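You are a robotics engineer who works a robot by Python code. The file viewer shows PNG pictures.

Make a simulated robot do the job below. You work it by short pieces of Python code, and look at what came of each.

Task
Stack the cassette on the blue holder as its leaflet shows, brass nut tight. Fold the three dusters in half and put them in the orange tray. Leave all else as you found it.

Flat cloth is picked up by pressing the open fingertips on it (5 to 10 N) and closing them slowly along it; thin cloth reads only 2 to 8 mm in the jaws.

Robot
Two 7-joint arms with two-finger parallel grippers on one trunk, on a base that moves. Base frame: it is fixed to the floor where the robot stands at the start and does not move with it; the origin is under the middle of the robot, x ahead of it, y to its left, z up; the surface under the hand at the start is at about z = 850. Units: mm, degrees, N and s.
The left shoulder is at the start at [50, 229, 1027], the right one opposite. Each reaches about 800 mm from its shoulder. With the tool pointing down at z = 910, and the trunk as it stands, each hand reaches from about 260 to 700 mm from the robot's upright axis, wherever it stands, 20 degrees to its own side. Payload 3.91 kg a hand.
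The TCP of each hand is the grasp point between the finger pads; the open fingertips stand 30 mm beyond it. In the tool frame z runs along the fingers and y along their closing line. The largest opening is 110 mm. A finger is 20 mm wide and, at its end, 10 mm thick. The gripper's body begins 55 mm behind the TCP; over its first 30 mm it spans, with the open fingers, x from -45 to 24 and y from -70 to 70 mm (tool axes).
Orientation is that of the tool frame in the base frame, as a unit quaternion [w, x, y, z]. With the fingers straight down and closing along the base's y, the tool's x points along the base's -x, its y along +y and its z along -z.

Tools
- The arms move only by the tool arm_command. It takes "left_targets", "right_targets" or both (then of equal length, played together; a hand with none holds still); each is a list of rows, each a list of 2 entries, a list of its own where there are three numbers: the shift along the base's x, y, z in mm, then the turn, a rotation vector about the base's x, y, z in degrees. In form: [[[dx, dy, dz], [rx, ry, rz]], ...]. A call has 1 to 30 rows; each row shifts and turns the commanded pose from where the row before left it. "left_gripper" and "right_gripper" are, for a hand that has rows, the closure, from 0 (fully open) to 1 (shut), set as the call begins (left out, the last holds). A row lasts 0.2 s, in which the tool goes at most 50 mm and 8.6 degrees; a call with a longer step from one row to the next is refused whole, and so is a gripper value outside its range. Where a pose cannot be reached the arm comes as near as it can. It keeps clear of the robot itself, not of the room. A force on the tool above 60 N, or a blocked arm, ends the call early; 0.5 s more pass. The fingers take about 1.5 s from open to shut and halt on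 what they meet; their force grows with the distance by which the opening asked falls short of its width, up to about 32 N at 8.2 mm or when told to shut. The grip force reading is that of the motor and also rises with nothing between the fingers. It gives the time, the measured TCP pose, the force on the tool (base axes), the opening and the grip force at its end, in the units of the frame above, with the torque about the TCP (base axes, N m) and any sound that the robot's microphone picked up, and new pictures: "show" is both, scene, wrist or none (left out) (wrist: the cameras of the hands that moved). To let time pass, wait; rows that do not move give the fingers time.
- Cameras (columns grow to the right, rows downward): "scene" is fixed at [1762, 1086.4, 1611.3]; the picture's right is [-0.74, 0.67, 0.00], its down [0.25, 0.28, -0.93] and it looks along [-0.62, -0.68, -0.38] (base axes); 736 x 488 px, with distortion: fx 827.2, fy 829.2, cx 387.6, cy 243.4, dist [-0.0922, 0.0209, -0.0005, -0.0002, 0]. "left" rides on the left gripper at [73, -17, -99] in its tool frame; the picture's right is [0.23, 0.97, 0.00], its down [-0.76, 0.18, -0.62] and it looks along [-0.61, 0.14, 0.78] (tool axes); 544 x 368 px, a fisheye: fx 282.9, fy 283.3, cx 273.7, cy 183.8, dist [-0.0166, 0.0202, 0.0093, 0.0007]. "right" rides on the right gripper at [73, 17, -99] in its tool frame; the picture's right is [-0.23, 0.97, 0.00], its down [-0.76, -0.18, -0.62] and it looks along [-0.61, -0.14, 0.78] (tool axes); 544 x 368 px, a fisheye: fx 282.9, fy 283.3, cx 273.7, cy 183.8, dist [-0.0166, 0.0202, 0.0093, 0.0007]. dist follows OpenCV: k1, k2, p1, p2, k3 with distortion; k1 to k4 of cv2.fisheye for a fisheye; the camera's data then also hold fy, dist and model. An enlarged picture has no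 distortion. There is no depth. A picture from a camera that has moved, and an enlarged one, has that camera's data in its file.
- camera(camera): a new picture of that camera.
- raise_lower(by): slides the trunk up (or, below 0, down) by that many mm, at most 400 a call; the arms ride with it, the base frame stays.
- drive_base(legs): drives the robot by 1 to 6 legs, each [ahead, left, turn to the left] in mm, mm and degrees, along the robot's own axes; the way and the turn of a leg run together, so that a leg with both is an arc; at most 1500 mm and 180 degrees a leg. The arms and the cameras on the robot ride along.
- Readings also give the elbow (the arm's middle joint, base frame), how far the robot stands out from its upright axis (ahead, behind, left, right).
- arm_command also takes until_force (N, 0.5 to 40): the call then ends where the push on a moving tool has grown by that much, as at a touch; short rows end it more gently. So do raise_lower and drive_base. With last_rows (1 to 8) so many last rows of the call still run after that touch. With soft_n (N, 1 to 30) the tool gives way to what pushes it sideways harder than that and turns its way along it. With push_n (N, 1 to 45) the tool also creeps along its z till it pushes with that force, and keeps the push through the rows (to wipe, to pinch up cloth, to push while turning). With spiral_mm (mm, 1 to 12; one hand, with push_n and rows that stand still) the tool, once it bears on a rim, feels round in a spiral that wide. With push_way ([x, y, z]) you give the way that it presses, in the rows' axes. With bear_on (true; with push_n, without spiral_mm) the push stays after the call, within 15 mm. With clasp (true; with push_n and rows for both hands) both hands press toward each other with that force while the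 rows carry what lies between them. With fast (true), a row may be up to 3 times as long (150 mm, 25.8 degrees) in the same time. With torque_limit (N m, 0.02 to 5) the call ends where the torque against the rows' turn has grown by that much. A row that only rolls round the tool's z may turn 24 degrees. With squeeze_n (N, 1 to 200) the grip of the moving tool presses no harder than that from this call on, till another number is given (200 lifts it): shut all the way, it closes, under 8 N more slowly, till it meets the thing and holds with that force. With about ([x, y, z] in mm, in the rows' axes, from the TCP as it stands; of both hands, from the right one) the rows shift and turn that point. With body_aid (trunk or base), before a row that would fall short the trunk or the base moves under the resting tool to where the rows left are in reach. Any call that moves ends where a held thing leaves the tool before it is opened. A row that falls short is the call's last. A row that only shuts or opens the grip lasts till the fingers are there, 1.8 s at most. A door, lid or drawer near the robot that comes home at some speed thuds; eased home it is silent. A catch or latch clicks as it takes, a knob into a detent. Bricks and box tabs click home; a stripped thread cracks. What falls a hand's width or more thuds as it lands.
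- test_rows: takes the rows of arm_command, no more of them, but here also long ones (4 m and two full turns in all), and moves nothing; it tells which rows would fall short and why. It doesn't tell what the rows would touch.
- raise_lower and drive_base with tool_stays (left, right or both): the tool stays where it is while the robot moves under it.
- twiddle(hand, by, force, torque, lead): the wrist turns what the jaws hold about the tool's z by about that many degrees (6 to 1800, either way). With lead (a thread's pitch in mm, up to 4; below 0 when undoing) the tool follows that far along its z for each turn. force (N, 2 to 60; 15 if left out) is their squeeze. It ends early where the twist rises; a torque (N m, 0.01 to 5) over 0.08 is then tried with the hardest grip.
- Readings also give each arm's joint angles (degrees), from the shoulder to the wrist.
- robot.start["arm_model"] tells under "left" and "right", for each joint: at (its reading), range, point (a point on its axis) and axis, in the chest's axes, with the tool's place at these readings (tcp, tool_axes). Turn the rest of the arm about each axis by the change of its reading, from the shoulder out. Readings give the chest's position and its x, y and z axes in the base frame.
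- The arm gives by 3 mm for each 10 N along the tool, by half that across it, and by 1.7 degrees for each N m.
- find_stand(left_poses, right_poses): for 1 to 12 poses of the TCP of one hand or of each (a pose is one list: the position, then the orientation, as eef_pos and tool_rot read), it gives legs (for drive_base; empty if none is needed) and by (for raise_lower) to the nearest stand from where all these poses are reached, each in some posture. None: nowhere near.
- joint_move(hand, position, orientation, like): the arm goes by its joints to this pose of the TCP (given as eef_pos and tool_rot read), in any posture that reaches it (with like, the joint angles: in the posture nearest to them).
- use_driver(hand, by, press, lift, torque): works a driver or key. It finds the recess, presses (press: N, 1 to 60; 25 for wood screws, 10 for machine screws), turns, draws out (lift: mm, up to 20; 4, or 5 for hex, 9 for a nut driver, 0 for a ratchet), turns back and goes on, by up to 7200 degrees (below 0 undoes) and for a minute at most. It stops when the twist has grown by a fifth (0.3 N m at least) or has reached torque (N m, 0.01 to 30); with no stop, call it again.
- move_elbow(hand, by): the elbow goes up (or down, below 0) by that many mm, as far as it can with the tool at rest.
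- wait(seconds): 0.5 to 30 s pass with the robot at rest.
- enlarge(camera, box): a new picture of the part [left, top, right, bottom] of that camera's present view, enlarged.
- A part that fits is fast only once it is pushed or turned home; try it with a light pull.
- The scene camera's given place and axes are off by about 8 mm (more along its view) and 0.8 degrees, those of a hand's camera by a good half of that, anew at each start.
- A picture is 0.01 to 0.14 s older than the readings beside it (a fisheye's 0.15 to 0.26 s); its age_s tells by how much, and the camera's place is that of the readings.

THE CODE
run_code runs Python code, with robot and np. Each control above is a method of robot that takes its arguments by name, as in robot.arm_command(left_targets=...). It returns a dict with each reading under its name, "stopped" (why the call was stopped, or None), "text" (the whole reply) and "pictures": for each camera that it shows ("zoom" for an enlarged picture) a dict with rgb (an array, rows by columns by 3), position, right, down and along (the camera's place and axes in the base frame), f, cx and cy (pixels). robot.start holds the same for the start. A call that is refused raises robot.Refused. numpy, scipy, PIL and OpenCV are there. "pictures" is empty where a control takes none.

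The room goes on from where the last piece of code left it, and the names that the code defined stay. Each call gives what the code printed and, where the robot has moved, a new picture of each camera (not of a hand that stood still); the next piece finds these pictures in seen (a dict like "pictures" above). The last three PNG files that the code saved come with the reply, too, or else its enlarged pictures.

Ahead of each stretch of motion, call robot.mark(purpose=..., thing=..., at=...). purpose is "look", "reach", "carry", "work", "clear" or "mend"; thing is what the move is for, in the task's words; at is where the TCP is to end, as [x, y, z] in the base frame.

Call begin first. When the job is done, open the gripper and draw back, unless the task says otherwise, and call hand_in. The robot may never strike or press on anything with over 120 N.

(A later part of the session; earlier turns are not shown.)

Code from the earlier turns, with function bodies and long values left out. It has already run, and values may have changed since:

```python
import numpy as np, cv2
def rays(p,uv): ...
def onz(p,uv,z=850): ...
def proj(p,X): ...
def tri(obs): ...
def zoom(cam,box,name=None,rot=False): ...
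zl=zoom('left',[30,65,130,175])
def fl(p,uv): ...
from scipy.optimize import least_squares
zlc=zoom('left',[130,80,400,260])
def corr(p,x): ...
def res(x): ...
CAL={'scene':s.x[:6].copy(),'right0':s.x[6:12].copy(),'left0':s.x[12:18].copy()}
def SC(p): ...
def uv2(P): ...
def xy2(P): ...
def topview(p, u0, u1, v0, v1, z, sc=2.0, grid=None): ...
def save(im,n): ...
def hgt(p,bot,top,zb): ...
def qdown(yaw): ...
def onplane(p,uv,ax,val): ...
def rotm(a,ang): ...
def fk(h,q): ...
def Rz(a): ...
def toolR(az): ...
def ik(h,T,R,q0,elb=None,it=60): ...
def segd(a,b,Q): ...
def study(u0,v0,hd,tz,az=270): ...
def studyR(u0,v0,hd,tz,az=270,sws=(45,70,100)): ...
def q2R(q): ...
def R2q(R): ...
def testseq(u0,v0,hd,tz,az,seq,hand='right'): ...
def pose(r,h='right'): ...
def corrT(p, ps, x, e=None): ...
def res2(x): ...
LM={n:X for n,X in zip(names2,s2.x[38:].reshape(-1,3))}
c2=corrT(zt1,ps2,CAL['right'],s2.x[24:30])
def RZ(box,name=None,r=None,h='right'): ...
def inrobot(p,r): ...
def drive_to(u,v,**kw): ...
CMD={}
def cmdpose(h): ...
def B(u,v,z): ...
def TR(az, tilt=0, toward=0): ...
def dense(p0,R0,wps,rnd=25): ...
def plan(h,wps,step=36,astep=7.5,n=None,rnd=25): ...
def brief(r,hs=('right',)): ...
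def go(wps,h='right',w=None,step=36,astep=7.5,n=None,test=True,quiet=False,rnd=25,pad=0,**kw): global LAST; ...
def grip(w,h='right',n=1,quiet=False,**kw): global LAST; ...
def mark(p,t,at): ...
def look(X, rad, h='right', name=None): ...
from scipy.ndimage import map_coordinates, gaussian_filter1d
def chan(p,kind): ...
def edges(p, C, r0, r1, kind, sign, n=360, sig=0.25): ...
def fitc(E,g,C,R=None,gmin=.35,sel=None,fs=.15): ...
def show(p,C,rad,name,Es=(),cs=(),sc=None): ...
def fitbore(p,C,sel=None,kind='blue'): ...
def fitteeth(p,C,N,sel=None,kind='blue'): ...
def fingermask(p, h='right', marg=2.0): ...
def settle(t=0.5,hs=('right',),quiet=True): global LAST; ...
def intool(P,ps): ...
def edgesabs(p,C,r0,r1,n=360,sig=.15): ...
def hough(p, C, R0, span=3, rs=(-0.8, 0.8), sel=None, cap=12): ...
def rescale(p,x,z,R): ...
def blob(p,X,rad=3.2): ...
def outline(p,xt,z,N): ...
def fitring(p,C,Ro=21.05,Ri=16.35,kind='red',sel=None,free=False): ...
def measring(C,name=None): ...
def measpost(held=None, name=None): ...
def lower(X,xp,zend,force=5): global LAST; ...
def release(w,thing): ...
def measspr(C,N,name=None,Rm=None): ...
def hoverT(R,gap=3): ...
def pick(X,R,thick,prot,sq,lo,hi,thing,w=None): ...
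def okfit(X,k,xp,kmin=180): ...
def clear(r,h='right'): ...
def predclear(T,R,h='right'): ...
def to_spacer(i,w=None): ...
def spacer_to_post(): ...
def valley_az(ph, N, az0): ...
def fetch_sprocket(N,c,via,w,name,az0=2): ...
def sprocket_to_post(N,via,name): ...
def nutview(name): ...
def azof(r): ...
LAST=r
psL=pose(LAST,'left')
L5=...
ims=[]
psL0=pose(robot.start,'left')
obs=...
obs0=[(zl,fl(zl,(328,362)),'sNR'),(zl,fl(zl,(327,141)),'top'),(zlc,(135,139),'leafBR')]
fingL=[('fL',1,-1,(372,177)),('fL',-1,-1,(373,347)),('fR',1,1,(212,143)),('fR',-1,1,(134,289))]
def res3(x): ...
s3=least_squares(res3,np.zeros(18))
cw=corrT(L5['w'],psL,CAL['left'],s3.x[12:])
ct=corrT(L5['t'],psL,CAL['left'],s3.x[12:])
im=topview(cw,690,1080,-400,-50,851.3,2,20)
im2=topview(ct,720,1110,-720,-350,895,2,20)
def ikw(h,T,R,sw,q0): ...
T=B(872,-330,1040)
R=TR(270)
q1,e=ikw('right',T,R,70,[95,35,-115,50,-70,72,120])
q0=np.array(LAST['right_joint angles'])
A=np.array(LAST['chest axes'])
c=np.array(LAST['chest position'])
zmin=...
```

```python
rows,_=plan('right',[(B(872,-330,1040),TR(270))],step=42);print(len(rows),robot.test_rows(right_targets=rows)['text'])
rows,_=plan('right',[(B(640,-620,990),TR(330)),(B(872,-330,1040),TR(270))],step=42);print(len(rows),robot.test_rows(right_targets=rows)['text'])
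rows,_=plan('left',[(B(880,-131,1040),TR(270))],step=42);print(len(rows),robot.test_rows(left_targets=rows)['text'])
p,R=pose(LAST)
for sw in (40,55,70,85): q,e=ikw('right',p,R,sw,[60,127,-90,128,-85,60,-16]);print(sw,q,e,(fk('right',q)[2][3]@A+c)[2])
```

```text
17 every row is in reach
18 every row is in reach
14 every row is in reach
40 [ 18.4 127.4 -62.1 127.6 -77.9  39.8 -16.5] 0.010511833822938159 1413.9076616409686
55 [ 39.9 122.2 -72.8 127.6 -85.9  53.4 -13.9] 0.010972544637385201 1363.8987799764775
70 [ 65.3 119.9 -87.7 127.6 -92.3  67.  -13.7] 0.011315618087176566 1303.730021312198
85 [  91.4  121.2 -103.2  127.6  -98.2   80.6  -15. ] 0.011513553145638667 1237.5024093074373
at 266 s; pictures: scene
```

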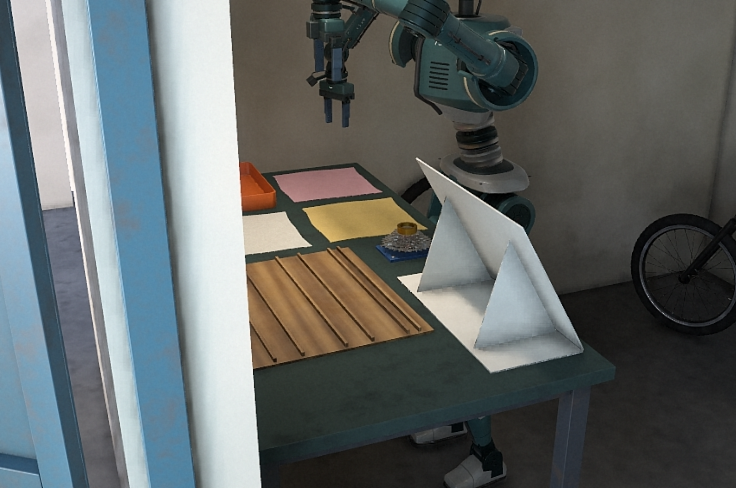

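```python
def go2(wl,wr,w=None,step=36,astep=7.5,n=None,rnd=25,pad=0,test=True,quiet=False,**kw):
    global LAST
    n=n or max(len(plan('left',wl,step,astep,None,rnd)[0]),len(plan('right',wr,step,astep,None,rnd)[0]))
    rl,el=plan('left',wl,step,astep,n,rnd);rr,er=plan('right',wr,step,astep,n,rnd);z=[[[0,0,0],[0,0,0]]]*pad
    if test:
        t=robot.test_rows(left_targets=rl+z,right_targets=rr+z)['text']
        if 'every row' not in t or 'short' in t: print('NOT MOVED:',t);return None
    if w is not None: kw['left_gripper']=kw['right_gripper']=float(np.clip(1-w/110,0,1))
    r=robot.arm_command(left_targets=rl+z,right_targets=rr+z,**kw);LAST=r
    if r['stopped']: CMD.clear()
    else: CMD['left'],CMD['right']=el,er
    if not quiet: brief(r,('left','right'))
    return r
RC=TR(270)
mark('reach','white duster',B(879.5,-330,885))
r=go2([(B(884,-131,1010),RC)],[(B(879,-330,1010),RC)],w=48,step=40)
if r is not None and not r['stopped']:
    r=robot.raise_lower(by=-80);LAST=r;CMD.clear();settle();brief(LAST,('left','right'))
```

```text
left uvz [ 883.4 -130.8 1009.5] az -90.0 zaxis [  -0.     0.3 -100. ] F [-0.3, 0.3, 0.2] Tq [-0.05, -0.04, 0.02] w 47.9 0.0 
  q [94.2, 8.8, -113.2, 46.0, -71.1, 77.1, -56.1] elbow [ 628.3   16.  1260.9] chest z 1245.8 leaflet clear 133
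right uvz [ 879.2 -328.7 1010.6] az -90.0 zaxis [   0.3   -0.2 -100. ] F [-0.5, 0.6, 0.0] Tq [-0.08, -0.07, 0.0] w 48.0 0.0 
  q [74.9, 6.2, -63.0, 46.5, -118.6, 96.9, 125.0] elbow [ 624.1 -486.8 1173.9] chest z 1245.8 leaflet clear 505
  t 269.7 stopped None ["left joints allow a turn about the tool's z of: [110.0, -230.0]", "right joints allow a turn about the tool's z of: [50.0, -300.0]"]
left uvz [ 883.4 -130.   930.1] az -90.0 zaxis [  -0.     0.3 -100. ] F [-0.4, 0.2, 0.1] Tq [-0.02, -0.05, 0.02] w 47.9 0.0 
  q [94.6, 8.8, -113.9, 46.0, -70.4, 76.9, -56.3] elbow [ 628.1   16.7 1181.8] chest z 1165.1 leaflet clear 84
right uvz [ 879.1 -329.2  930.5] az -89.8 zaxis [   0.3    0.  -100. ] F [-0.3, 0.6, -0.2] Tq [-0.1, -0.04, 0.0] w 48.0 0.1 
  q [74.9, 6.3, -62.9, 46.6, -118.6, 96.9, 125.0] elbow [ 624.3 -486.9 1092.9] chest z 1165.1 leaflet clear 499
  t 271.7 stopped None []
at 272 s; pictures: scene, right, left
```

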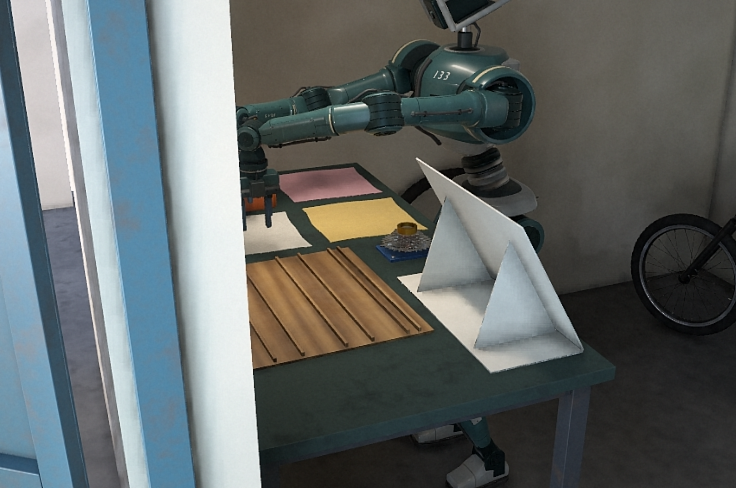

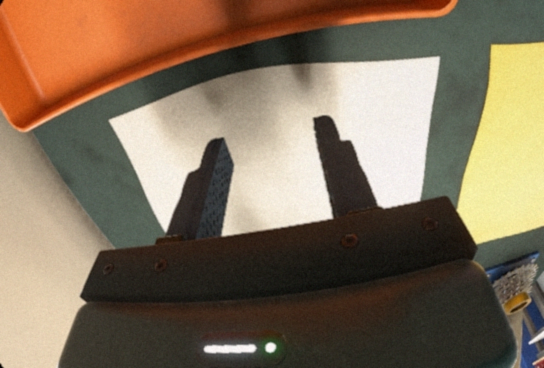

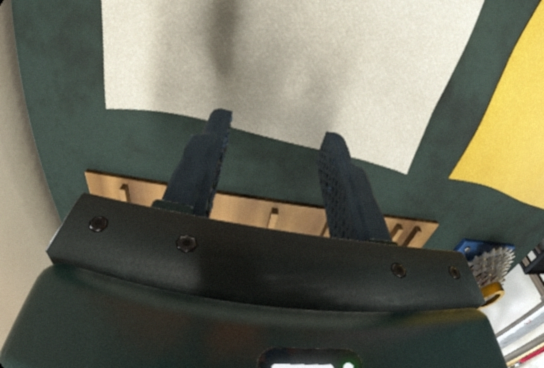

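```python
def fullc(h): return corrT(robot.camera(camera=h)['pictures'][h],pose(LAST,h),CAL[h])
def clothmid(h,c,name=None,z=851.3):
    # near/far edge of the cloth along the hand's line, and the side edge by the hand
    p=fullc(h);u0,v0=c;out=[]
    def edge(a,b):
        t=np.linspace(0,1,200);X=np.array(a)[None]+(np.array(b)-a)[None]*t[:,None];q=proj(p,xy2(np.c_[X,np.full(200,z)]))
        V=map_coordinates(p['rgb'].astype(float)[...,0],[q[:,1],q[:,0]],order=1);g=-gaussian_filter1d(V,4,order=1);k=g.argmax();return X[k],g[k]
    s_=1 if h=='left' else -1
    for dv in (-12,0,12):
        n_,g1=edge((u0-105,v0+dv),(u0-145,v0+dv));f_,g2=edge((u0+105,v0+dv),(u0+145,v0+dv));out.append((n_[0],f_[0],min(g1,g2)))
    out=np.array(out);sd=[edge((u0+du,v0+s_*8),(u0+du,v0+s_*45))[0][1] for du in(-70,70)]
    print(h,'near/far',out.tolist() and np.round(out,1).tolist(),'mid %.1f'%out[:,:2].mean(),'side',np.round(sd,1))
    im=topview(p,u0-160,u0+160,v0-90,v0+90,z,2.2,20)
    return out[:,:2].mean(),np.mean(sd),im
ml,sl_,i1=clothmid('left',(884,-131));mr,sr_,i2=clothmid('right',(879,-330));save(np.hstack([i1,i2]),'a.png')
```

```text
left near/far [[768.7, 1009.7, 12.9], [767.7, 1009.7, 12.7], [766.3, 1009.7, 12.5]] mid 888.7 side [-100.1 -107.6]
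right near/far [[753.7, 1005.9, 10.6], [755.5, 1005.7, 10.6], [757.5, 1006.1, 9.8]] mid 880.7 side [-350.1 -357.7]
at 272 s; pictures: a.png
```

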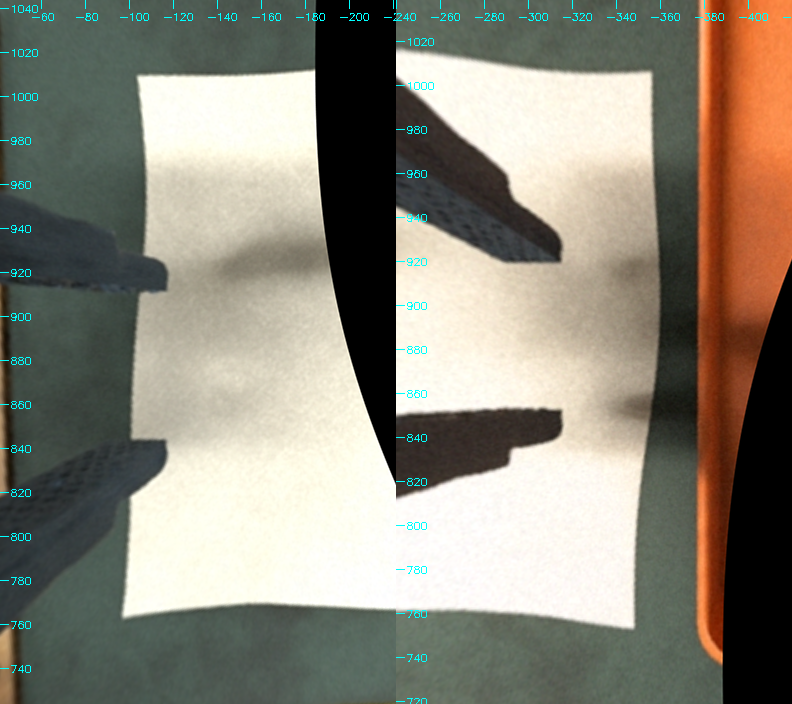

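```python
Z0=[[0,0,0],[0,0,0]]
def both(n,quiet=False,**kw):
    global LAST
    r=robot.arm_command(left_targets=[Z0]*n,right_targets=[Z0]*n,**kw);LAST=r;CMD.clear()
    if not quiet: brief(r,('left','right'))
    return r
mark('reach','white duster',B(880.5,-330,885))
r=go2([(B(888,-130,886),RC)],[(B(880.5,-330,890),RC)],step=16)
r=both(6,push_n=7)
```

```text
left uvz [ 888.2 -130.5  885.8] az -89.9 zaxis [  -0.2   -0.6 -100. ] F [-0.4, 0.2, 0.2] Tq [-0.03, -0.05, 0.02] w 47.9 0.0 
  q [89.1, 6.3, -114.1, 39.9, -71.2, 74.0, -59.2] elbow [ 629.8    3.4 1152.1] chest z 1165.1 leaflet clear 85
right uvz [ 880.3 -330.   889.7] az -90.4 zaxis [   0.2   -0.1 -100. ] F [-0.6, 0.7, 0.1] Tq [-0.1, -0.09, 0.01] w 48.0 0.0 
  q [72.0, 5.2, -64.3, 43.1, -119.7, 92.3, 123.8] elbow [ 619.8 -481.1 1078.2] chest z 1165.1 leaflet clear 502
  t 273.2 stopped None ["left joints allow a turn about the tool's z of: [110.0, -230.0]", "right joints allow a turn about the tool's z of: [50.0, -290.0]"]
left uvz [ 888.2 -130.3  879.2] az -90.0 zaxis [   0.2   -0.4 -100. ] F [-1.2, 0.8, 8.4] Tq [0.04, -0.06, 0.02] w 47.9 0.1 
  q [88.1, 5.8, -114.1, 38.7, -71.5, 73.5, -59.7] elbow [ 629.9    0.3 1147. ] chest z 1165.5 leaflet clear 87
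right uvz [ 880.6 -330.   884.7] az -90.4 zaxis [   0.2   -0.1 -100. ] F [0.7, -0.5, 6.3] Tq [-0.12, 0.06, 0.02] w 47.9 0.1 
  q [71.7, 4.7, -64.5, 41.8, -119.9, 91.4, 123.2] elbow [ 619.9 -477.9 1075.9] chest z 1165.5 leaflet clear 502
  t 274.5 stopped None ["left joints allow a turn about the tool's z of: [110.0, -230.0]", "right joints allow a turn about the tool's z of: [50.0, -290.0]"]
at 275 s; pictures: scene, right, left
```

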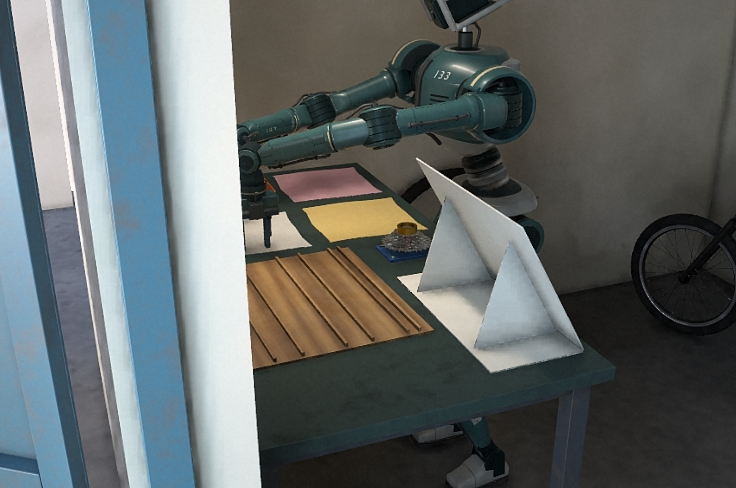

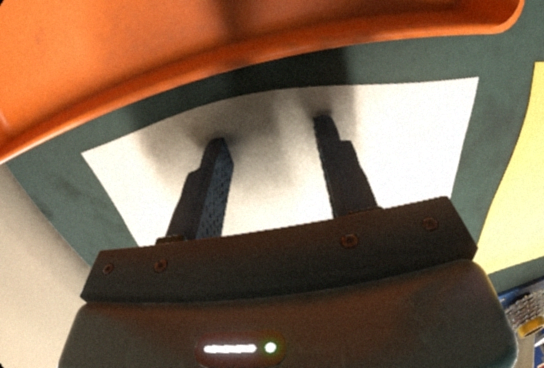

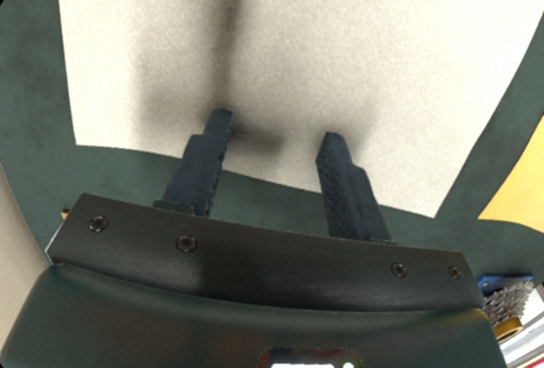

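```python
mark('work','white duster',B(880.5,-330,885))
r=both(12,push_n=7,left_gripper=1.0,right_gripper=1.0,squeeze_n=7.5)
zoom('scene',[236,190,336,262],'a.png')
```

```text
left uvz [ 888.  -130.9  879.1] az -89.8 zaxis [   0.9   -0.1 -100. ] F [-1.3, 0.4, 8.7] Tq [0.05, 0.01, 0.04] w 2.4 17.5 
  q [88.3, 6.0, -114.2, 39.6, -72.0, 73.0, -58.8] elbow [ 629.6    1.2 1148. ] chest z 1165.4 leaflet clear 86
right uvz [ 880.3 -329.5  884.6] az -90.2 zaxis [   0.4    0.2 -100. ] F [-0.7, 1.6, 5.5] Tq [-0.1, -0.05, 0.0] w 2.6 7.0 
  q [71.7, 4.9, -64.5, 42.1, -119.6, 91.3, 123.2] elbow [ 620.1 -478.6 1076. ] chest z 1165.4 leaflet clear 502
  t 281.0 stopped None ["left joints allow a turn about the tool's z of: [110.0, -230.0]", "right joints allow a turn about the tool's z of: [50.0, -290.0]"]
at 281 s; pictures: scene, right, left, a.png
```

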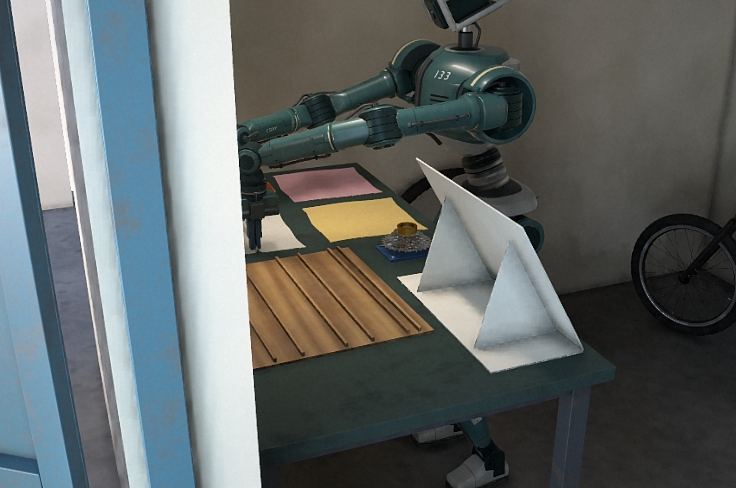

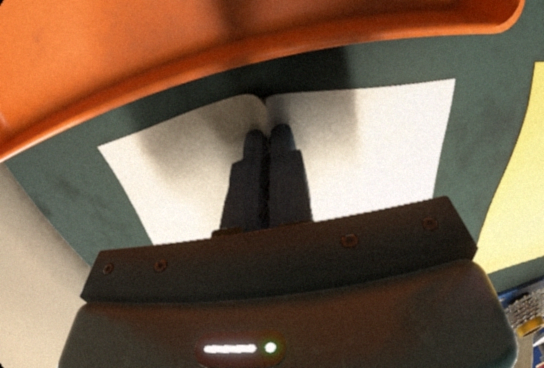

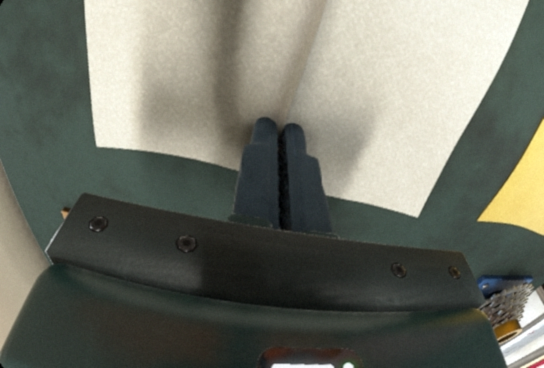

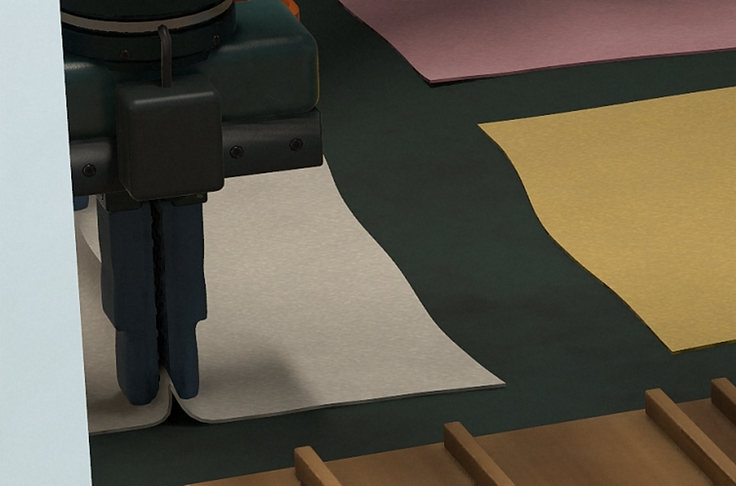

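```python
def edgesnow(h,c,half=(85,135),z=851.3):
    p=fullc(h);u0,v0=c
    def edge(a,b):
        t=np.linspace(0,1,200);X=np.array(a)[None]+(np.array(b)-a)[None]*t[:,None];q=proj(p,xy2(np.c_[X,np.full(200,z)]))
        V=map_coordinates(p['rgb'].astype(float)[...,0],[q[:,1],q[:,0]],order=1);g=-gaussian_filter1d(V,4,order=1);return X[g.argmax()][0]
    print(h,'near half %.1f far half %.1f'%(u0-edge((u0-half[0],v0),(u0-half[1],v0)),edge((u0+half[0],v0),(u0+half[1],v0))-u0))
edgesnow('left',(888,-130.5),z=848.5);edgesnow('right',(880.4,-329.5),z=853)
pl_,pr_=pose(LAST,'left')[0],pose(LAST,'right')[0]
mark('work','white duster',B(870,-330,1055))
r=go2([(pl_+[0,0,120],RC),(pl_+B(-8,0,172),RC)],[(pr_+[0,0,120],RC),(pr_+B(0,0,172),RC)],step=18,pad=3,w=0,squeeze_n=20)
zoom('scene',[230,130,350,260],'a.png')
```

```text
left near half 106.9 far half 107.1
right near half 106.6 far half 106.9
left uvz [ 880.6 -130.1 1046.7] az -90.1 zaxis [  -1.1   -0.9 -100. ] F [-1.1, -1.5, -0.1] Tq [-0.1, -0.04, 0.01] w 2.3 19.2 
  q [104.3, 9.4, -108.4, 45.2, -68.1, 89.1, -57.1] elbow [ 620.8   19.6 1235.1] chest z 1165.3 leaflet clear 110
right uvz [ 881.  -329.9 1052.6] az -90.0 zaxis [  -0.6   -0.1 -100. ] F [0.0, 2.6, -0.3] Tq [-0.05, -0.1, -0.01] w 2.4 18.6 
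  q [87.5, 4.5, -60.9, 42.7, -113.6, 107.5, 124.2] elbow [ 633.3 -477.2 1162.1] chest z 1165.3 leaflet clear 515
  t 284.1 stopped None ["left joints allow a turn about the tool's z of: [110.0, -240.0]", "right joints allow a turn about the tool's z of: [50.0, -290.0]"]
at 284 s; pictures: scene, right, left, a.png
```

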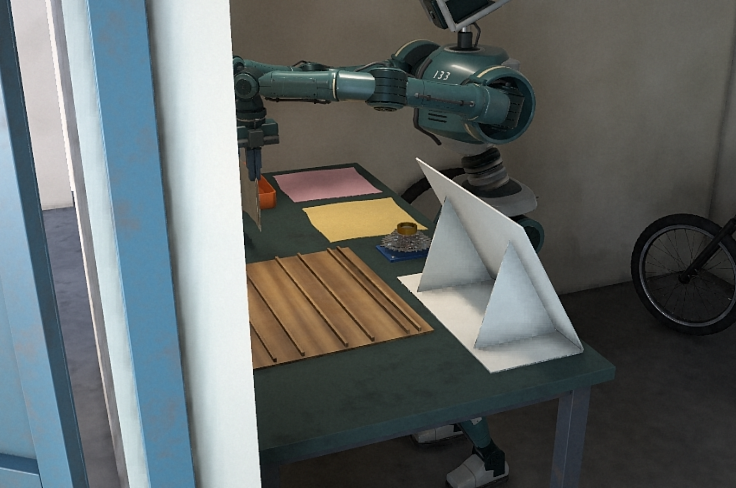

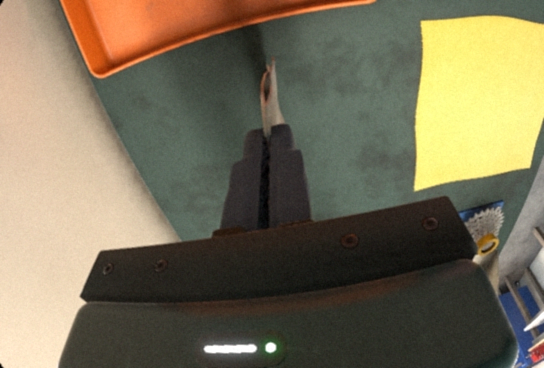

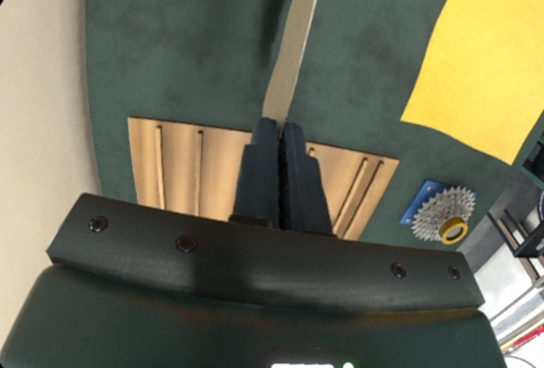

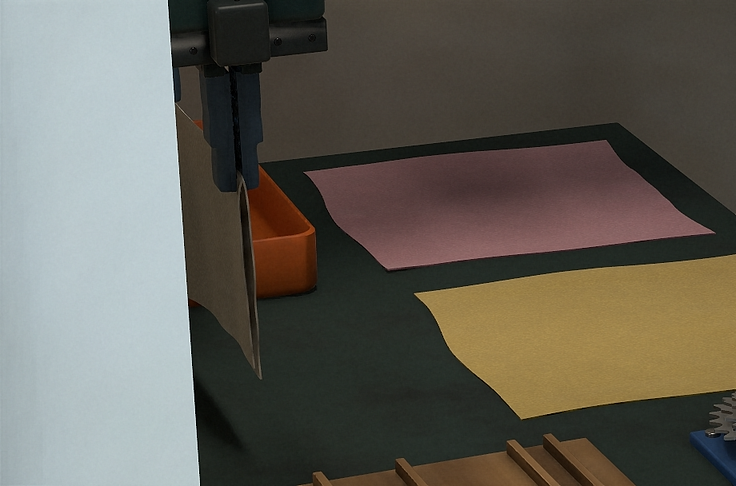

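```python
mark('carry','white duster',B(845,-630,892))
leg=drive_to(268,-355);print(leg)
r=robot.drive_base(legs=[leg]);LAST=r;CMD.clear();brief(r,('left','right'));print(uv2(np.array(r['robot x, y, heading'])))
```

```text
[-3.028270320011325, -112.16738056698009, 0.0]
left uvz [ 877.7 -241.2 1046.5] az -90.1 zaxis [  -0.7   -0.3 -100. ] F [-0.7, -1.0, -0.1] Tq [-0.06, -0.02, 0.01] w 2.3 19.7 
  q [104.4, 9.5, -108.6, 45.7, -68.3, 88.9, -56.7] elbow [ 618.4  -90.9 1235.9] chest z 1165.5 leaflet clear 202
right uvz [ 878.6 -440.5 1052.1] az -89.9 zaxis [  -0.7   -0.3 -100. ] F [-0.1, 1.5, -0.2] Tq [-0.02, -0.06, 0.0] w 2.4 18.6 
  q [87.5, 4.4, -60.9, 42.7, -113.6, 107.5, 124.3] elbow [ 631.  -587.7 1161. ] chest z 1165.5 leaflet clear 610
  t 286.2 stopped None []
[ 267.2 -351.4  -19.8]
at 286 s; pictures: scene, right, left
```

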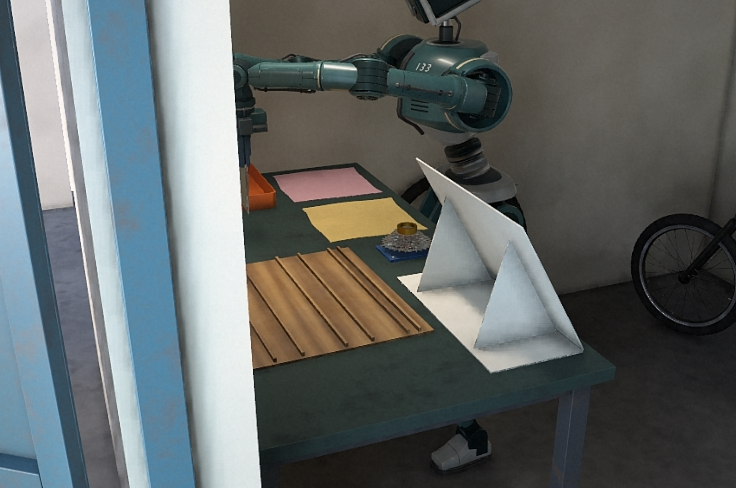

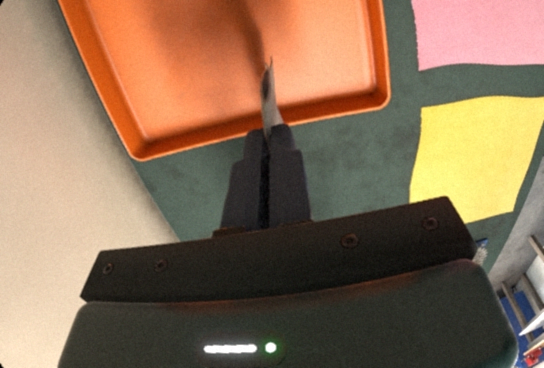

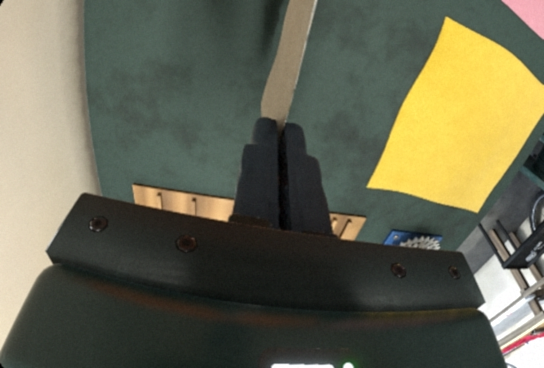

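```python
OFF={'left':np.array([3,0,-1.]),'right':np.array([1,0,4.])}
def tipw(h,u,v,z,th):
    R=TR(270,th,0);return (xy2(np.array([u,v,z],float)+OFF[h])-30*R[:,2],R)
def pair(pts_,vl,vr): return [tipw('left',u,vl+dv,z,th) for u,dv,z,th in pts_],[tipw('right',u,vr+dv,z,th) for u,dv,z,th in pts_]
VL,VR=-431.5,-629.5
wl,wr=pair([(950,0,1020,33),(962,0,985,38)],VL,VR)
wl2,wr2=pair([(950,0,1020,33),(962,0,985,38),(850,0,863,18)],VL,VR)
n=24;print(robot.test_rows(left_targets=plan('left',wl2,n=n)[0],right_targets=plan('right',wr2,n=n)[0])['text'])
r=go2(wl,wr,step=22,astep=5,pad=3,rnd=15)
zoom('scene',[225,130,320,225],'a.png')
```

```text
every row is in reach
left uvz [ 947.4 -432.  1007.2] az -90.1 zaxis [ 61.7  -0.3 -78.7] F [-0.5, 0.5, -0.1] Tq [-0.04, -0.03, -0.02] w 2.4 19.8 
  q [97.8, -17.3, -118.2, 32.5, -91.6, 56.1, -32.7] elbow [ 608.2 -232.  1195. ] chest z 1165.5 leaflet clear 295
right uvz [ 944.7 -629.2 1012. ] az -90.0 zaxis [ 61.8  -0.1 -78.6] F [-0.4, 0.5, -0.3] Tq [-0.06, -0.08, -0.04] w 2.4 18.5 
  q [71.4, 38.2, -58.6, 74.7, -128.9, 71.2, 121.0] elbow [ 565.2 -760.5 1094. ] chest z 1165.5 leaflet clear 713
  t 289.4 stopped None ["left joints allow a turn about the tool's z of: [140.0, -200.0]", "right joints allow a turn about the tool's z of: [70.0, -300.0]"]
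at 290 s; pictures: scene, right, left, a.png
```

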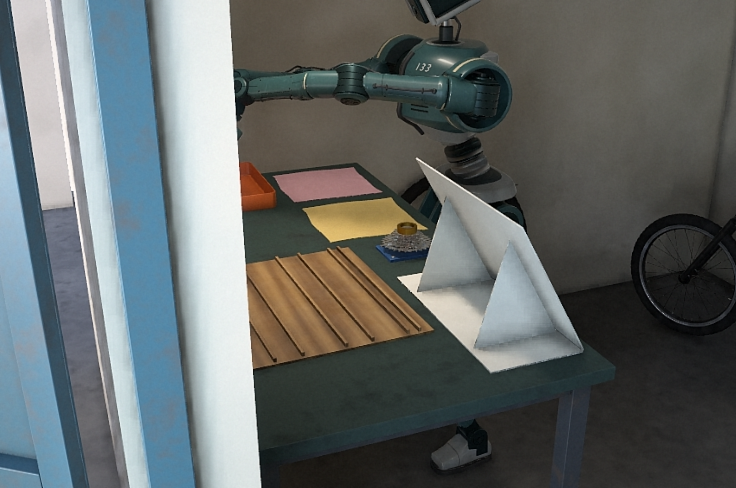

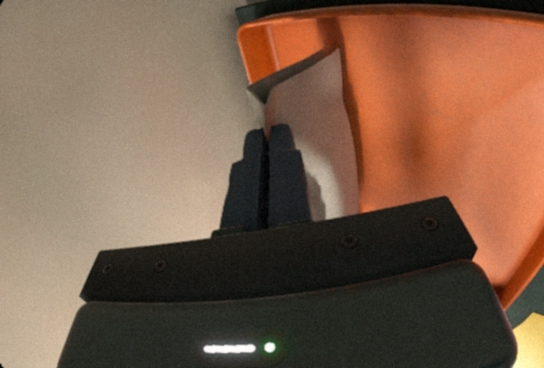

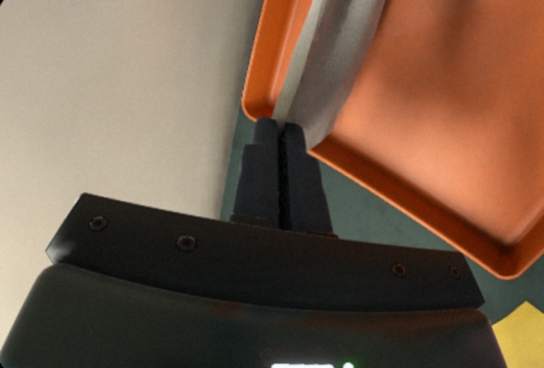

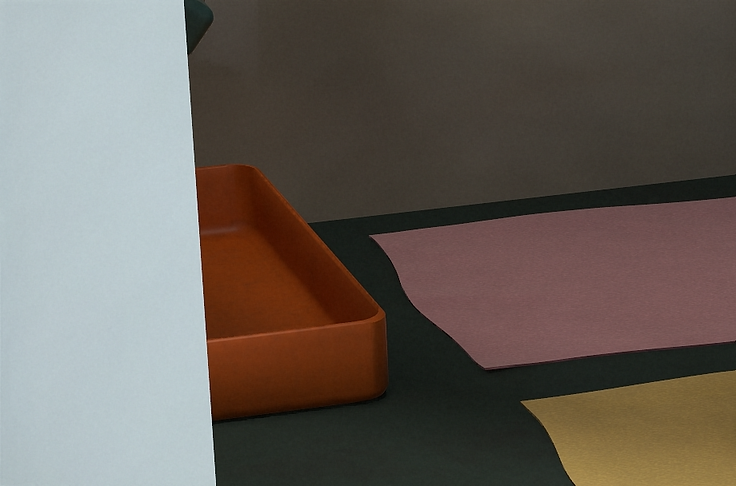

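```python
pr=fullc('right');pl=fullc('left')
for z in (870,880): print(z,uv2(onz(pr,[(338,47),(357,205)],z)).tolist(),uv2(onz(pl,[(316,146),(384,5)],z)).tolist())
print('rim',uv2(onz(pr,[(380,6),(238,28)],894)).tolist(),uv2(onz(pl,[(400,198),(512,278)],894)).tolist())
wl,wr=pair([(940,0,958,34),(895,0,905,26),(850,0,864,18)],VL,VR)
r=go2(wl,wr,step=12,astep=3,pad=2,rnd=15)
zoom('right',[130,0,400,220],'a.png');zoom('left',[130,0,420,220],'b.png')
```

```text
870 [[977.8771443035114, -650.4627536018862, 870.0], [975.5388767028273, -469.6862092802452, 870.0]] [[987.701554791075, -376.1468914141049, 870.0], [971.9501987386293, -518.4911100020387, 870.0]]
880 [[972.5717725947411, -653.0131173404816, 880.0], [970.3438519762747, -480.7677377648216, 880.0]] [[983.8148344727881, -381.6866332539478, 880.0], [968.7615893692466, -517.7220580352663, 880.0]]
rim [[928.7346300642101, -685.9951767639125, 894.0], [1062.223297010329, -681.2537997609354, 894.0]] [[895.3603902522489, -389.15346419443824, 894.0], [774.3070554473635, -387.1099793515528, 894.0]]
left uvz [ 843.3 -431.8  891.4] az -90.2 zaxis [ 31.1   0.3 -95. ] F [-0.5, 0.2, -0.1] Tq [-0.06, -0.06, 0.0] w 2.3 19.7 
  q [92.9, -11.6, -119.2, 51.4, -85.8, 60.7, -24.7] elbow [ 618.5 -202.5 1172. ] chest z 1166.6 leaflet clear 274
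right uvz [ 841.8 -630.1  896.7] az -89.9 zaxis [ 31.4   0.2 -94.9] F [-0.4, 0.7, -0.3] Tq [-0.06, -0.11, -0.02] w 2.4 18.5 
  q [59.8, 44.8, -60.9, 86.1, -121.8, 80.0, 125.6] elbow [ 527.7 -788.1 1058.1] chest z 1166.6 leaflet clear 713
  t 293.2 stopped None ["left joints allow a turn about the tool's z of: [140.0, -200.0]", "right joints allow a turn about the tool's z of: [50.0, -300.0]"]
at 293 s; pictures: scene, right, left, a.png, b.png
```

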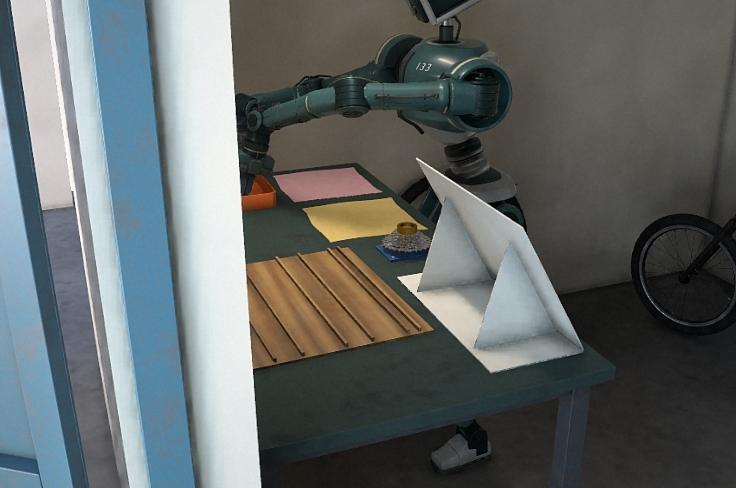

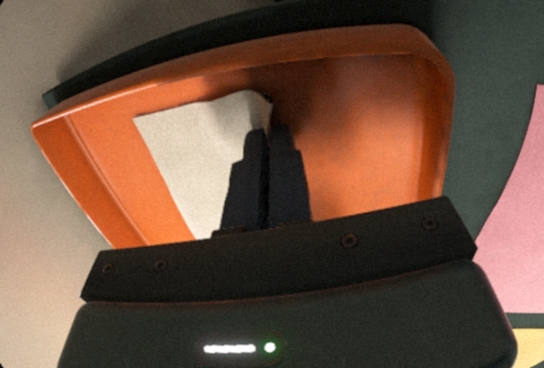

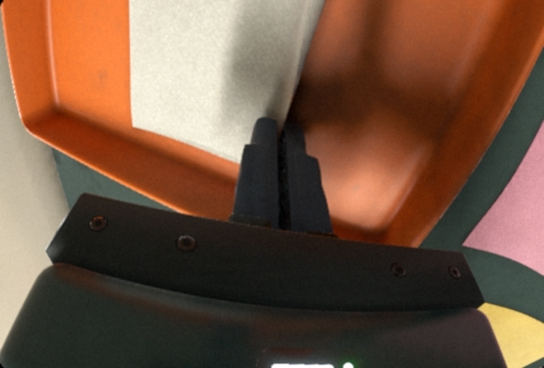

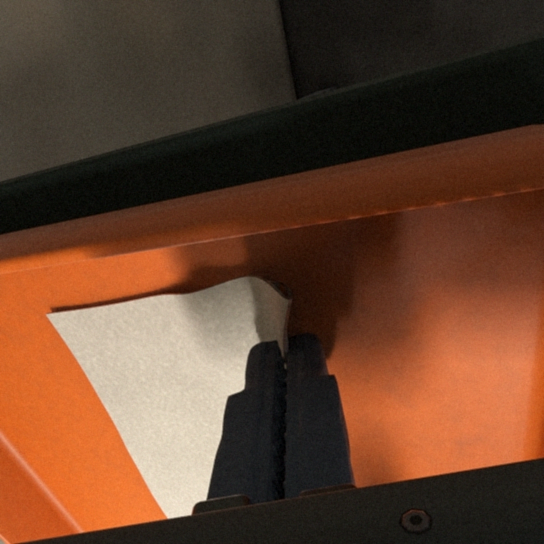

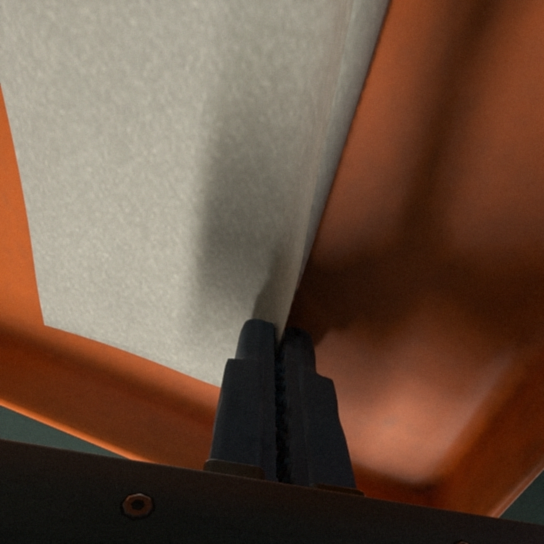

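```python
mark('clear','white duster',B(815,-630,985))
r=both(1,left_gripper=1-24/110,right_gripper=1-24/110,quiet=True)
wl,wr=pair([(838,0,876,18),(825,0,915,12),(815,0,955,5)],VL,VR)
r=go2(wl,wr,step=20,astep=4,pad=2,rnd=12)
def trayview(name,z=857):
    ims=[]
    for h in('left','right'):
        ims.append(topview(fullc(h),740,1080,-700,-360,z,2,20))
    save(np.hstack(ims),name)
trayview('a.png')
zoom('right',[60,0,330,200],'b.png')
```

```text
left uvz [ 815.6 -431.6  984.2] az -90.0 zaxis [  8.8  -0.3 -99.6] F [-0.3, 0.4, 0.0] Tq [-0.04, -0.04, 0.01] w 24.3 0.0 
  q [100.1, -9.8, -109.0, 49.8, -73.0, 78.1, -33.2] elbow [ 616.8 -195.1 1213.1] chest z 1166.6 leaflet clear 275
right uvz [ 813.5 -629.   989. ] az -90.1 zaxis [  8.9   0.1 -99.6] F [-0.5, 0.6, -0.5] Tq [-0.1, -0.08, -0.02] w 24.4 0.0 
  q [70.7, 43.1, -57.9, 84.4, -109.3, 102.3, 124.7] elbow [ 549.3 -781.  1097.9] chest z 1166.6 leaflet clear 713
  t 295.9 stopped None ["left joints allow a turn about the tool's z of: [140.0, -210.0]", "right joints allow a turn about the tool's z of: [50.0, -300.0]"]
at 296 s; pictures: scene, right, left, a.png, b.png
```

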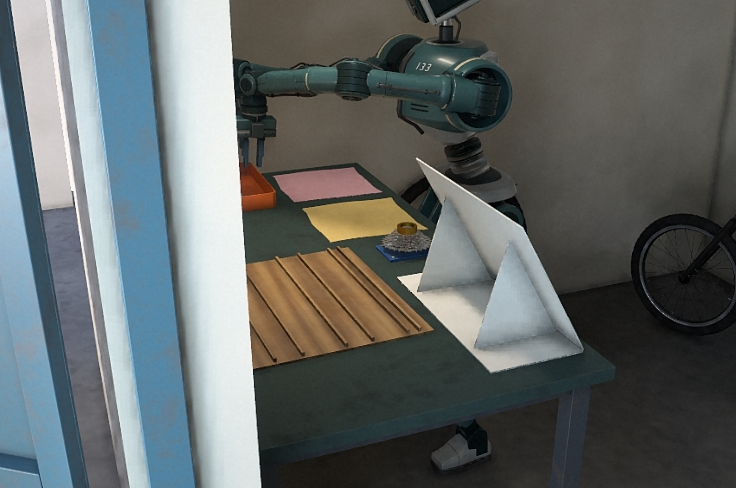

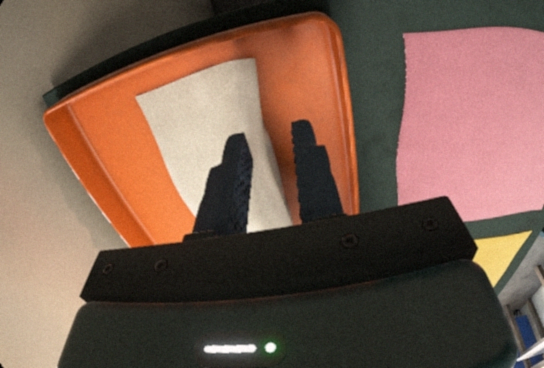

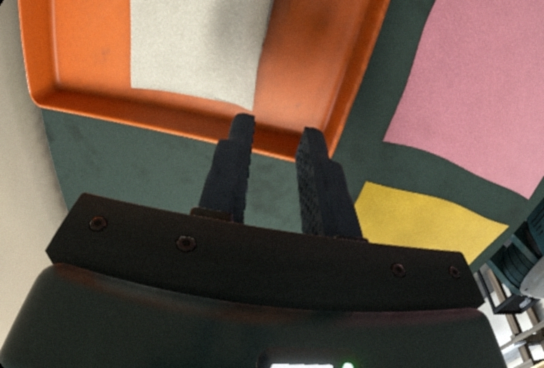

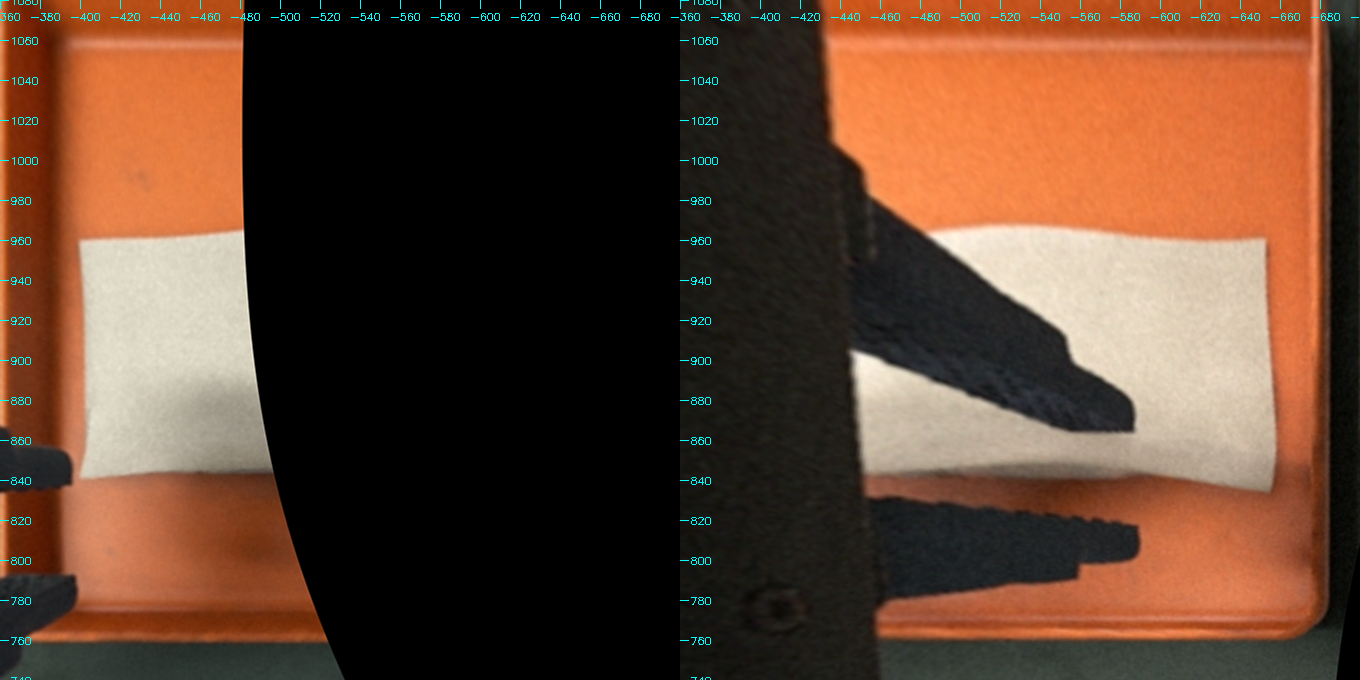

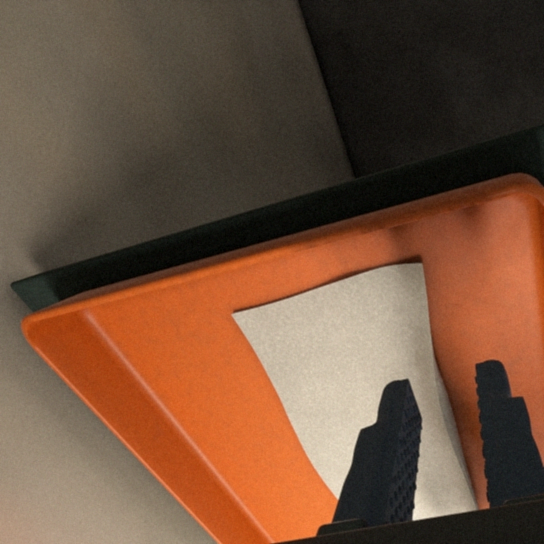

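```python
mark('reach','pink duster',B(580,-628,885))
r=go2([(B(680,-430,965),RC),(B(587,-429,922),RC)],[(B(678,-628,969),RC),(B(581,-628,926),RC)],w=48,step=34,pad=2)
ml,sl_,i1=clothmid('left',(585,-429),z=850);mr,sr_,i2=clothmid('right',(580,-628),z=853);save(np.hstack([i1,i2]),'a.png')
zoom('scene',[225,150,345,225],'b.png')
```

```text
left uvz [ 587.2 -428.8  921.6] az -90.0 zaxis [  -0.     0.3 -100. ] F [-0.3, 0.1, 0.1] Tq [-0.02, -0.02, 0.0] w 48.3 0.1 
  q [105.3, -3.2, -112.9, 103.3, -79.2, 64.1, 10.7] elbow [ 617.7 -159.3 1240.1] chest z 1165.6 leaflet clear 256
right uvz [ 581.2 -627.3  925.7] az -90.2 zaxis [  -0.1   -0.2 -100. ] F [-0.1, 0.4, -0.1] Tq [-0.07, -0.01, 0.01] w 48.4 0.1 
  q [47.7, 72.6, -55.7, 135.3, -102.9, 93.8, 149.1] elbow [ 409.3 -873.8 1101. ] chest z 1165.6 leaflet clear 713
  t 298.2 stopped None ["left joints allow a turn about the tool's z of: [180.0, -170.0]", "right joints allow a turn about the tool's z of: [20.0, -320.0]"]
left near/far [[469.5, 712.5, 9.8], [468.1, 712.5, 9.0], [466.5, 713.1, 9.7]] mid 590.4 side [-404.5 -411.3]
right near/far [[456.9, 704.7, 9.3], [458.7, 704.1, 9.2], [460.5, 704.7, 8.8]] mid 581.6 side [-652.4 -659.4]
at 298 s; pictures: scene, right, left, a.png, b.png
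```

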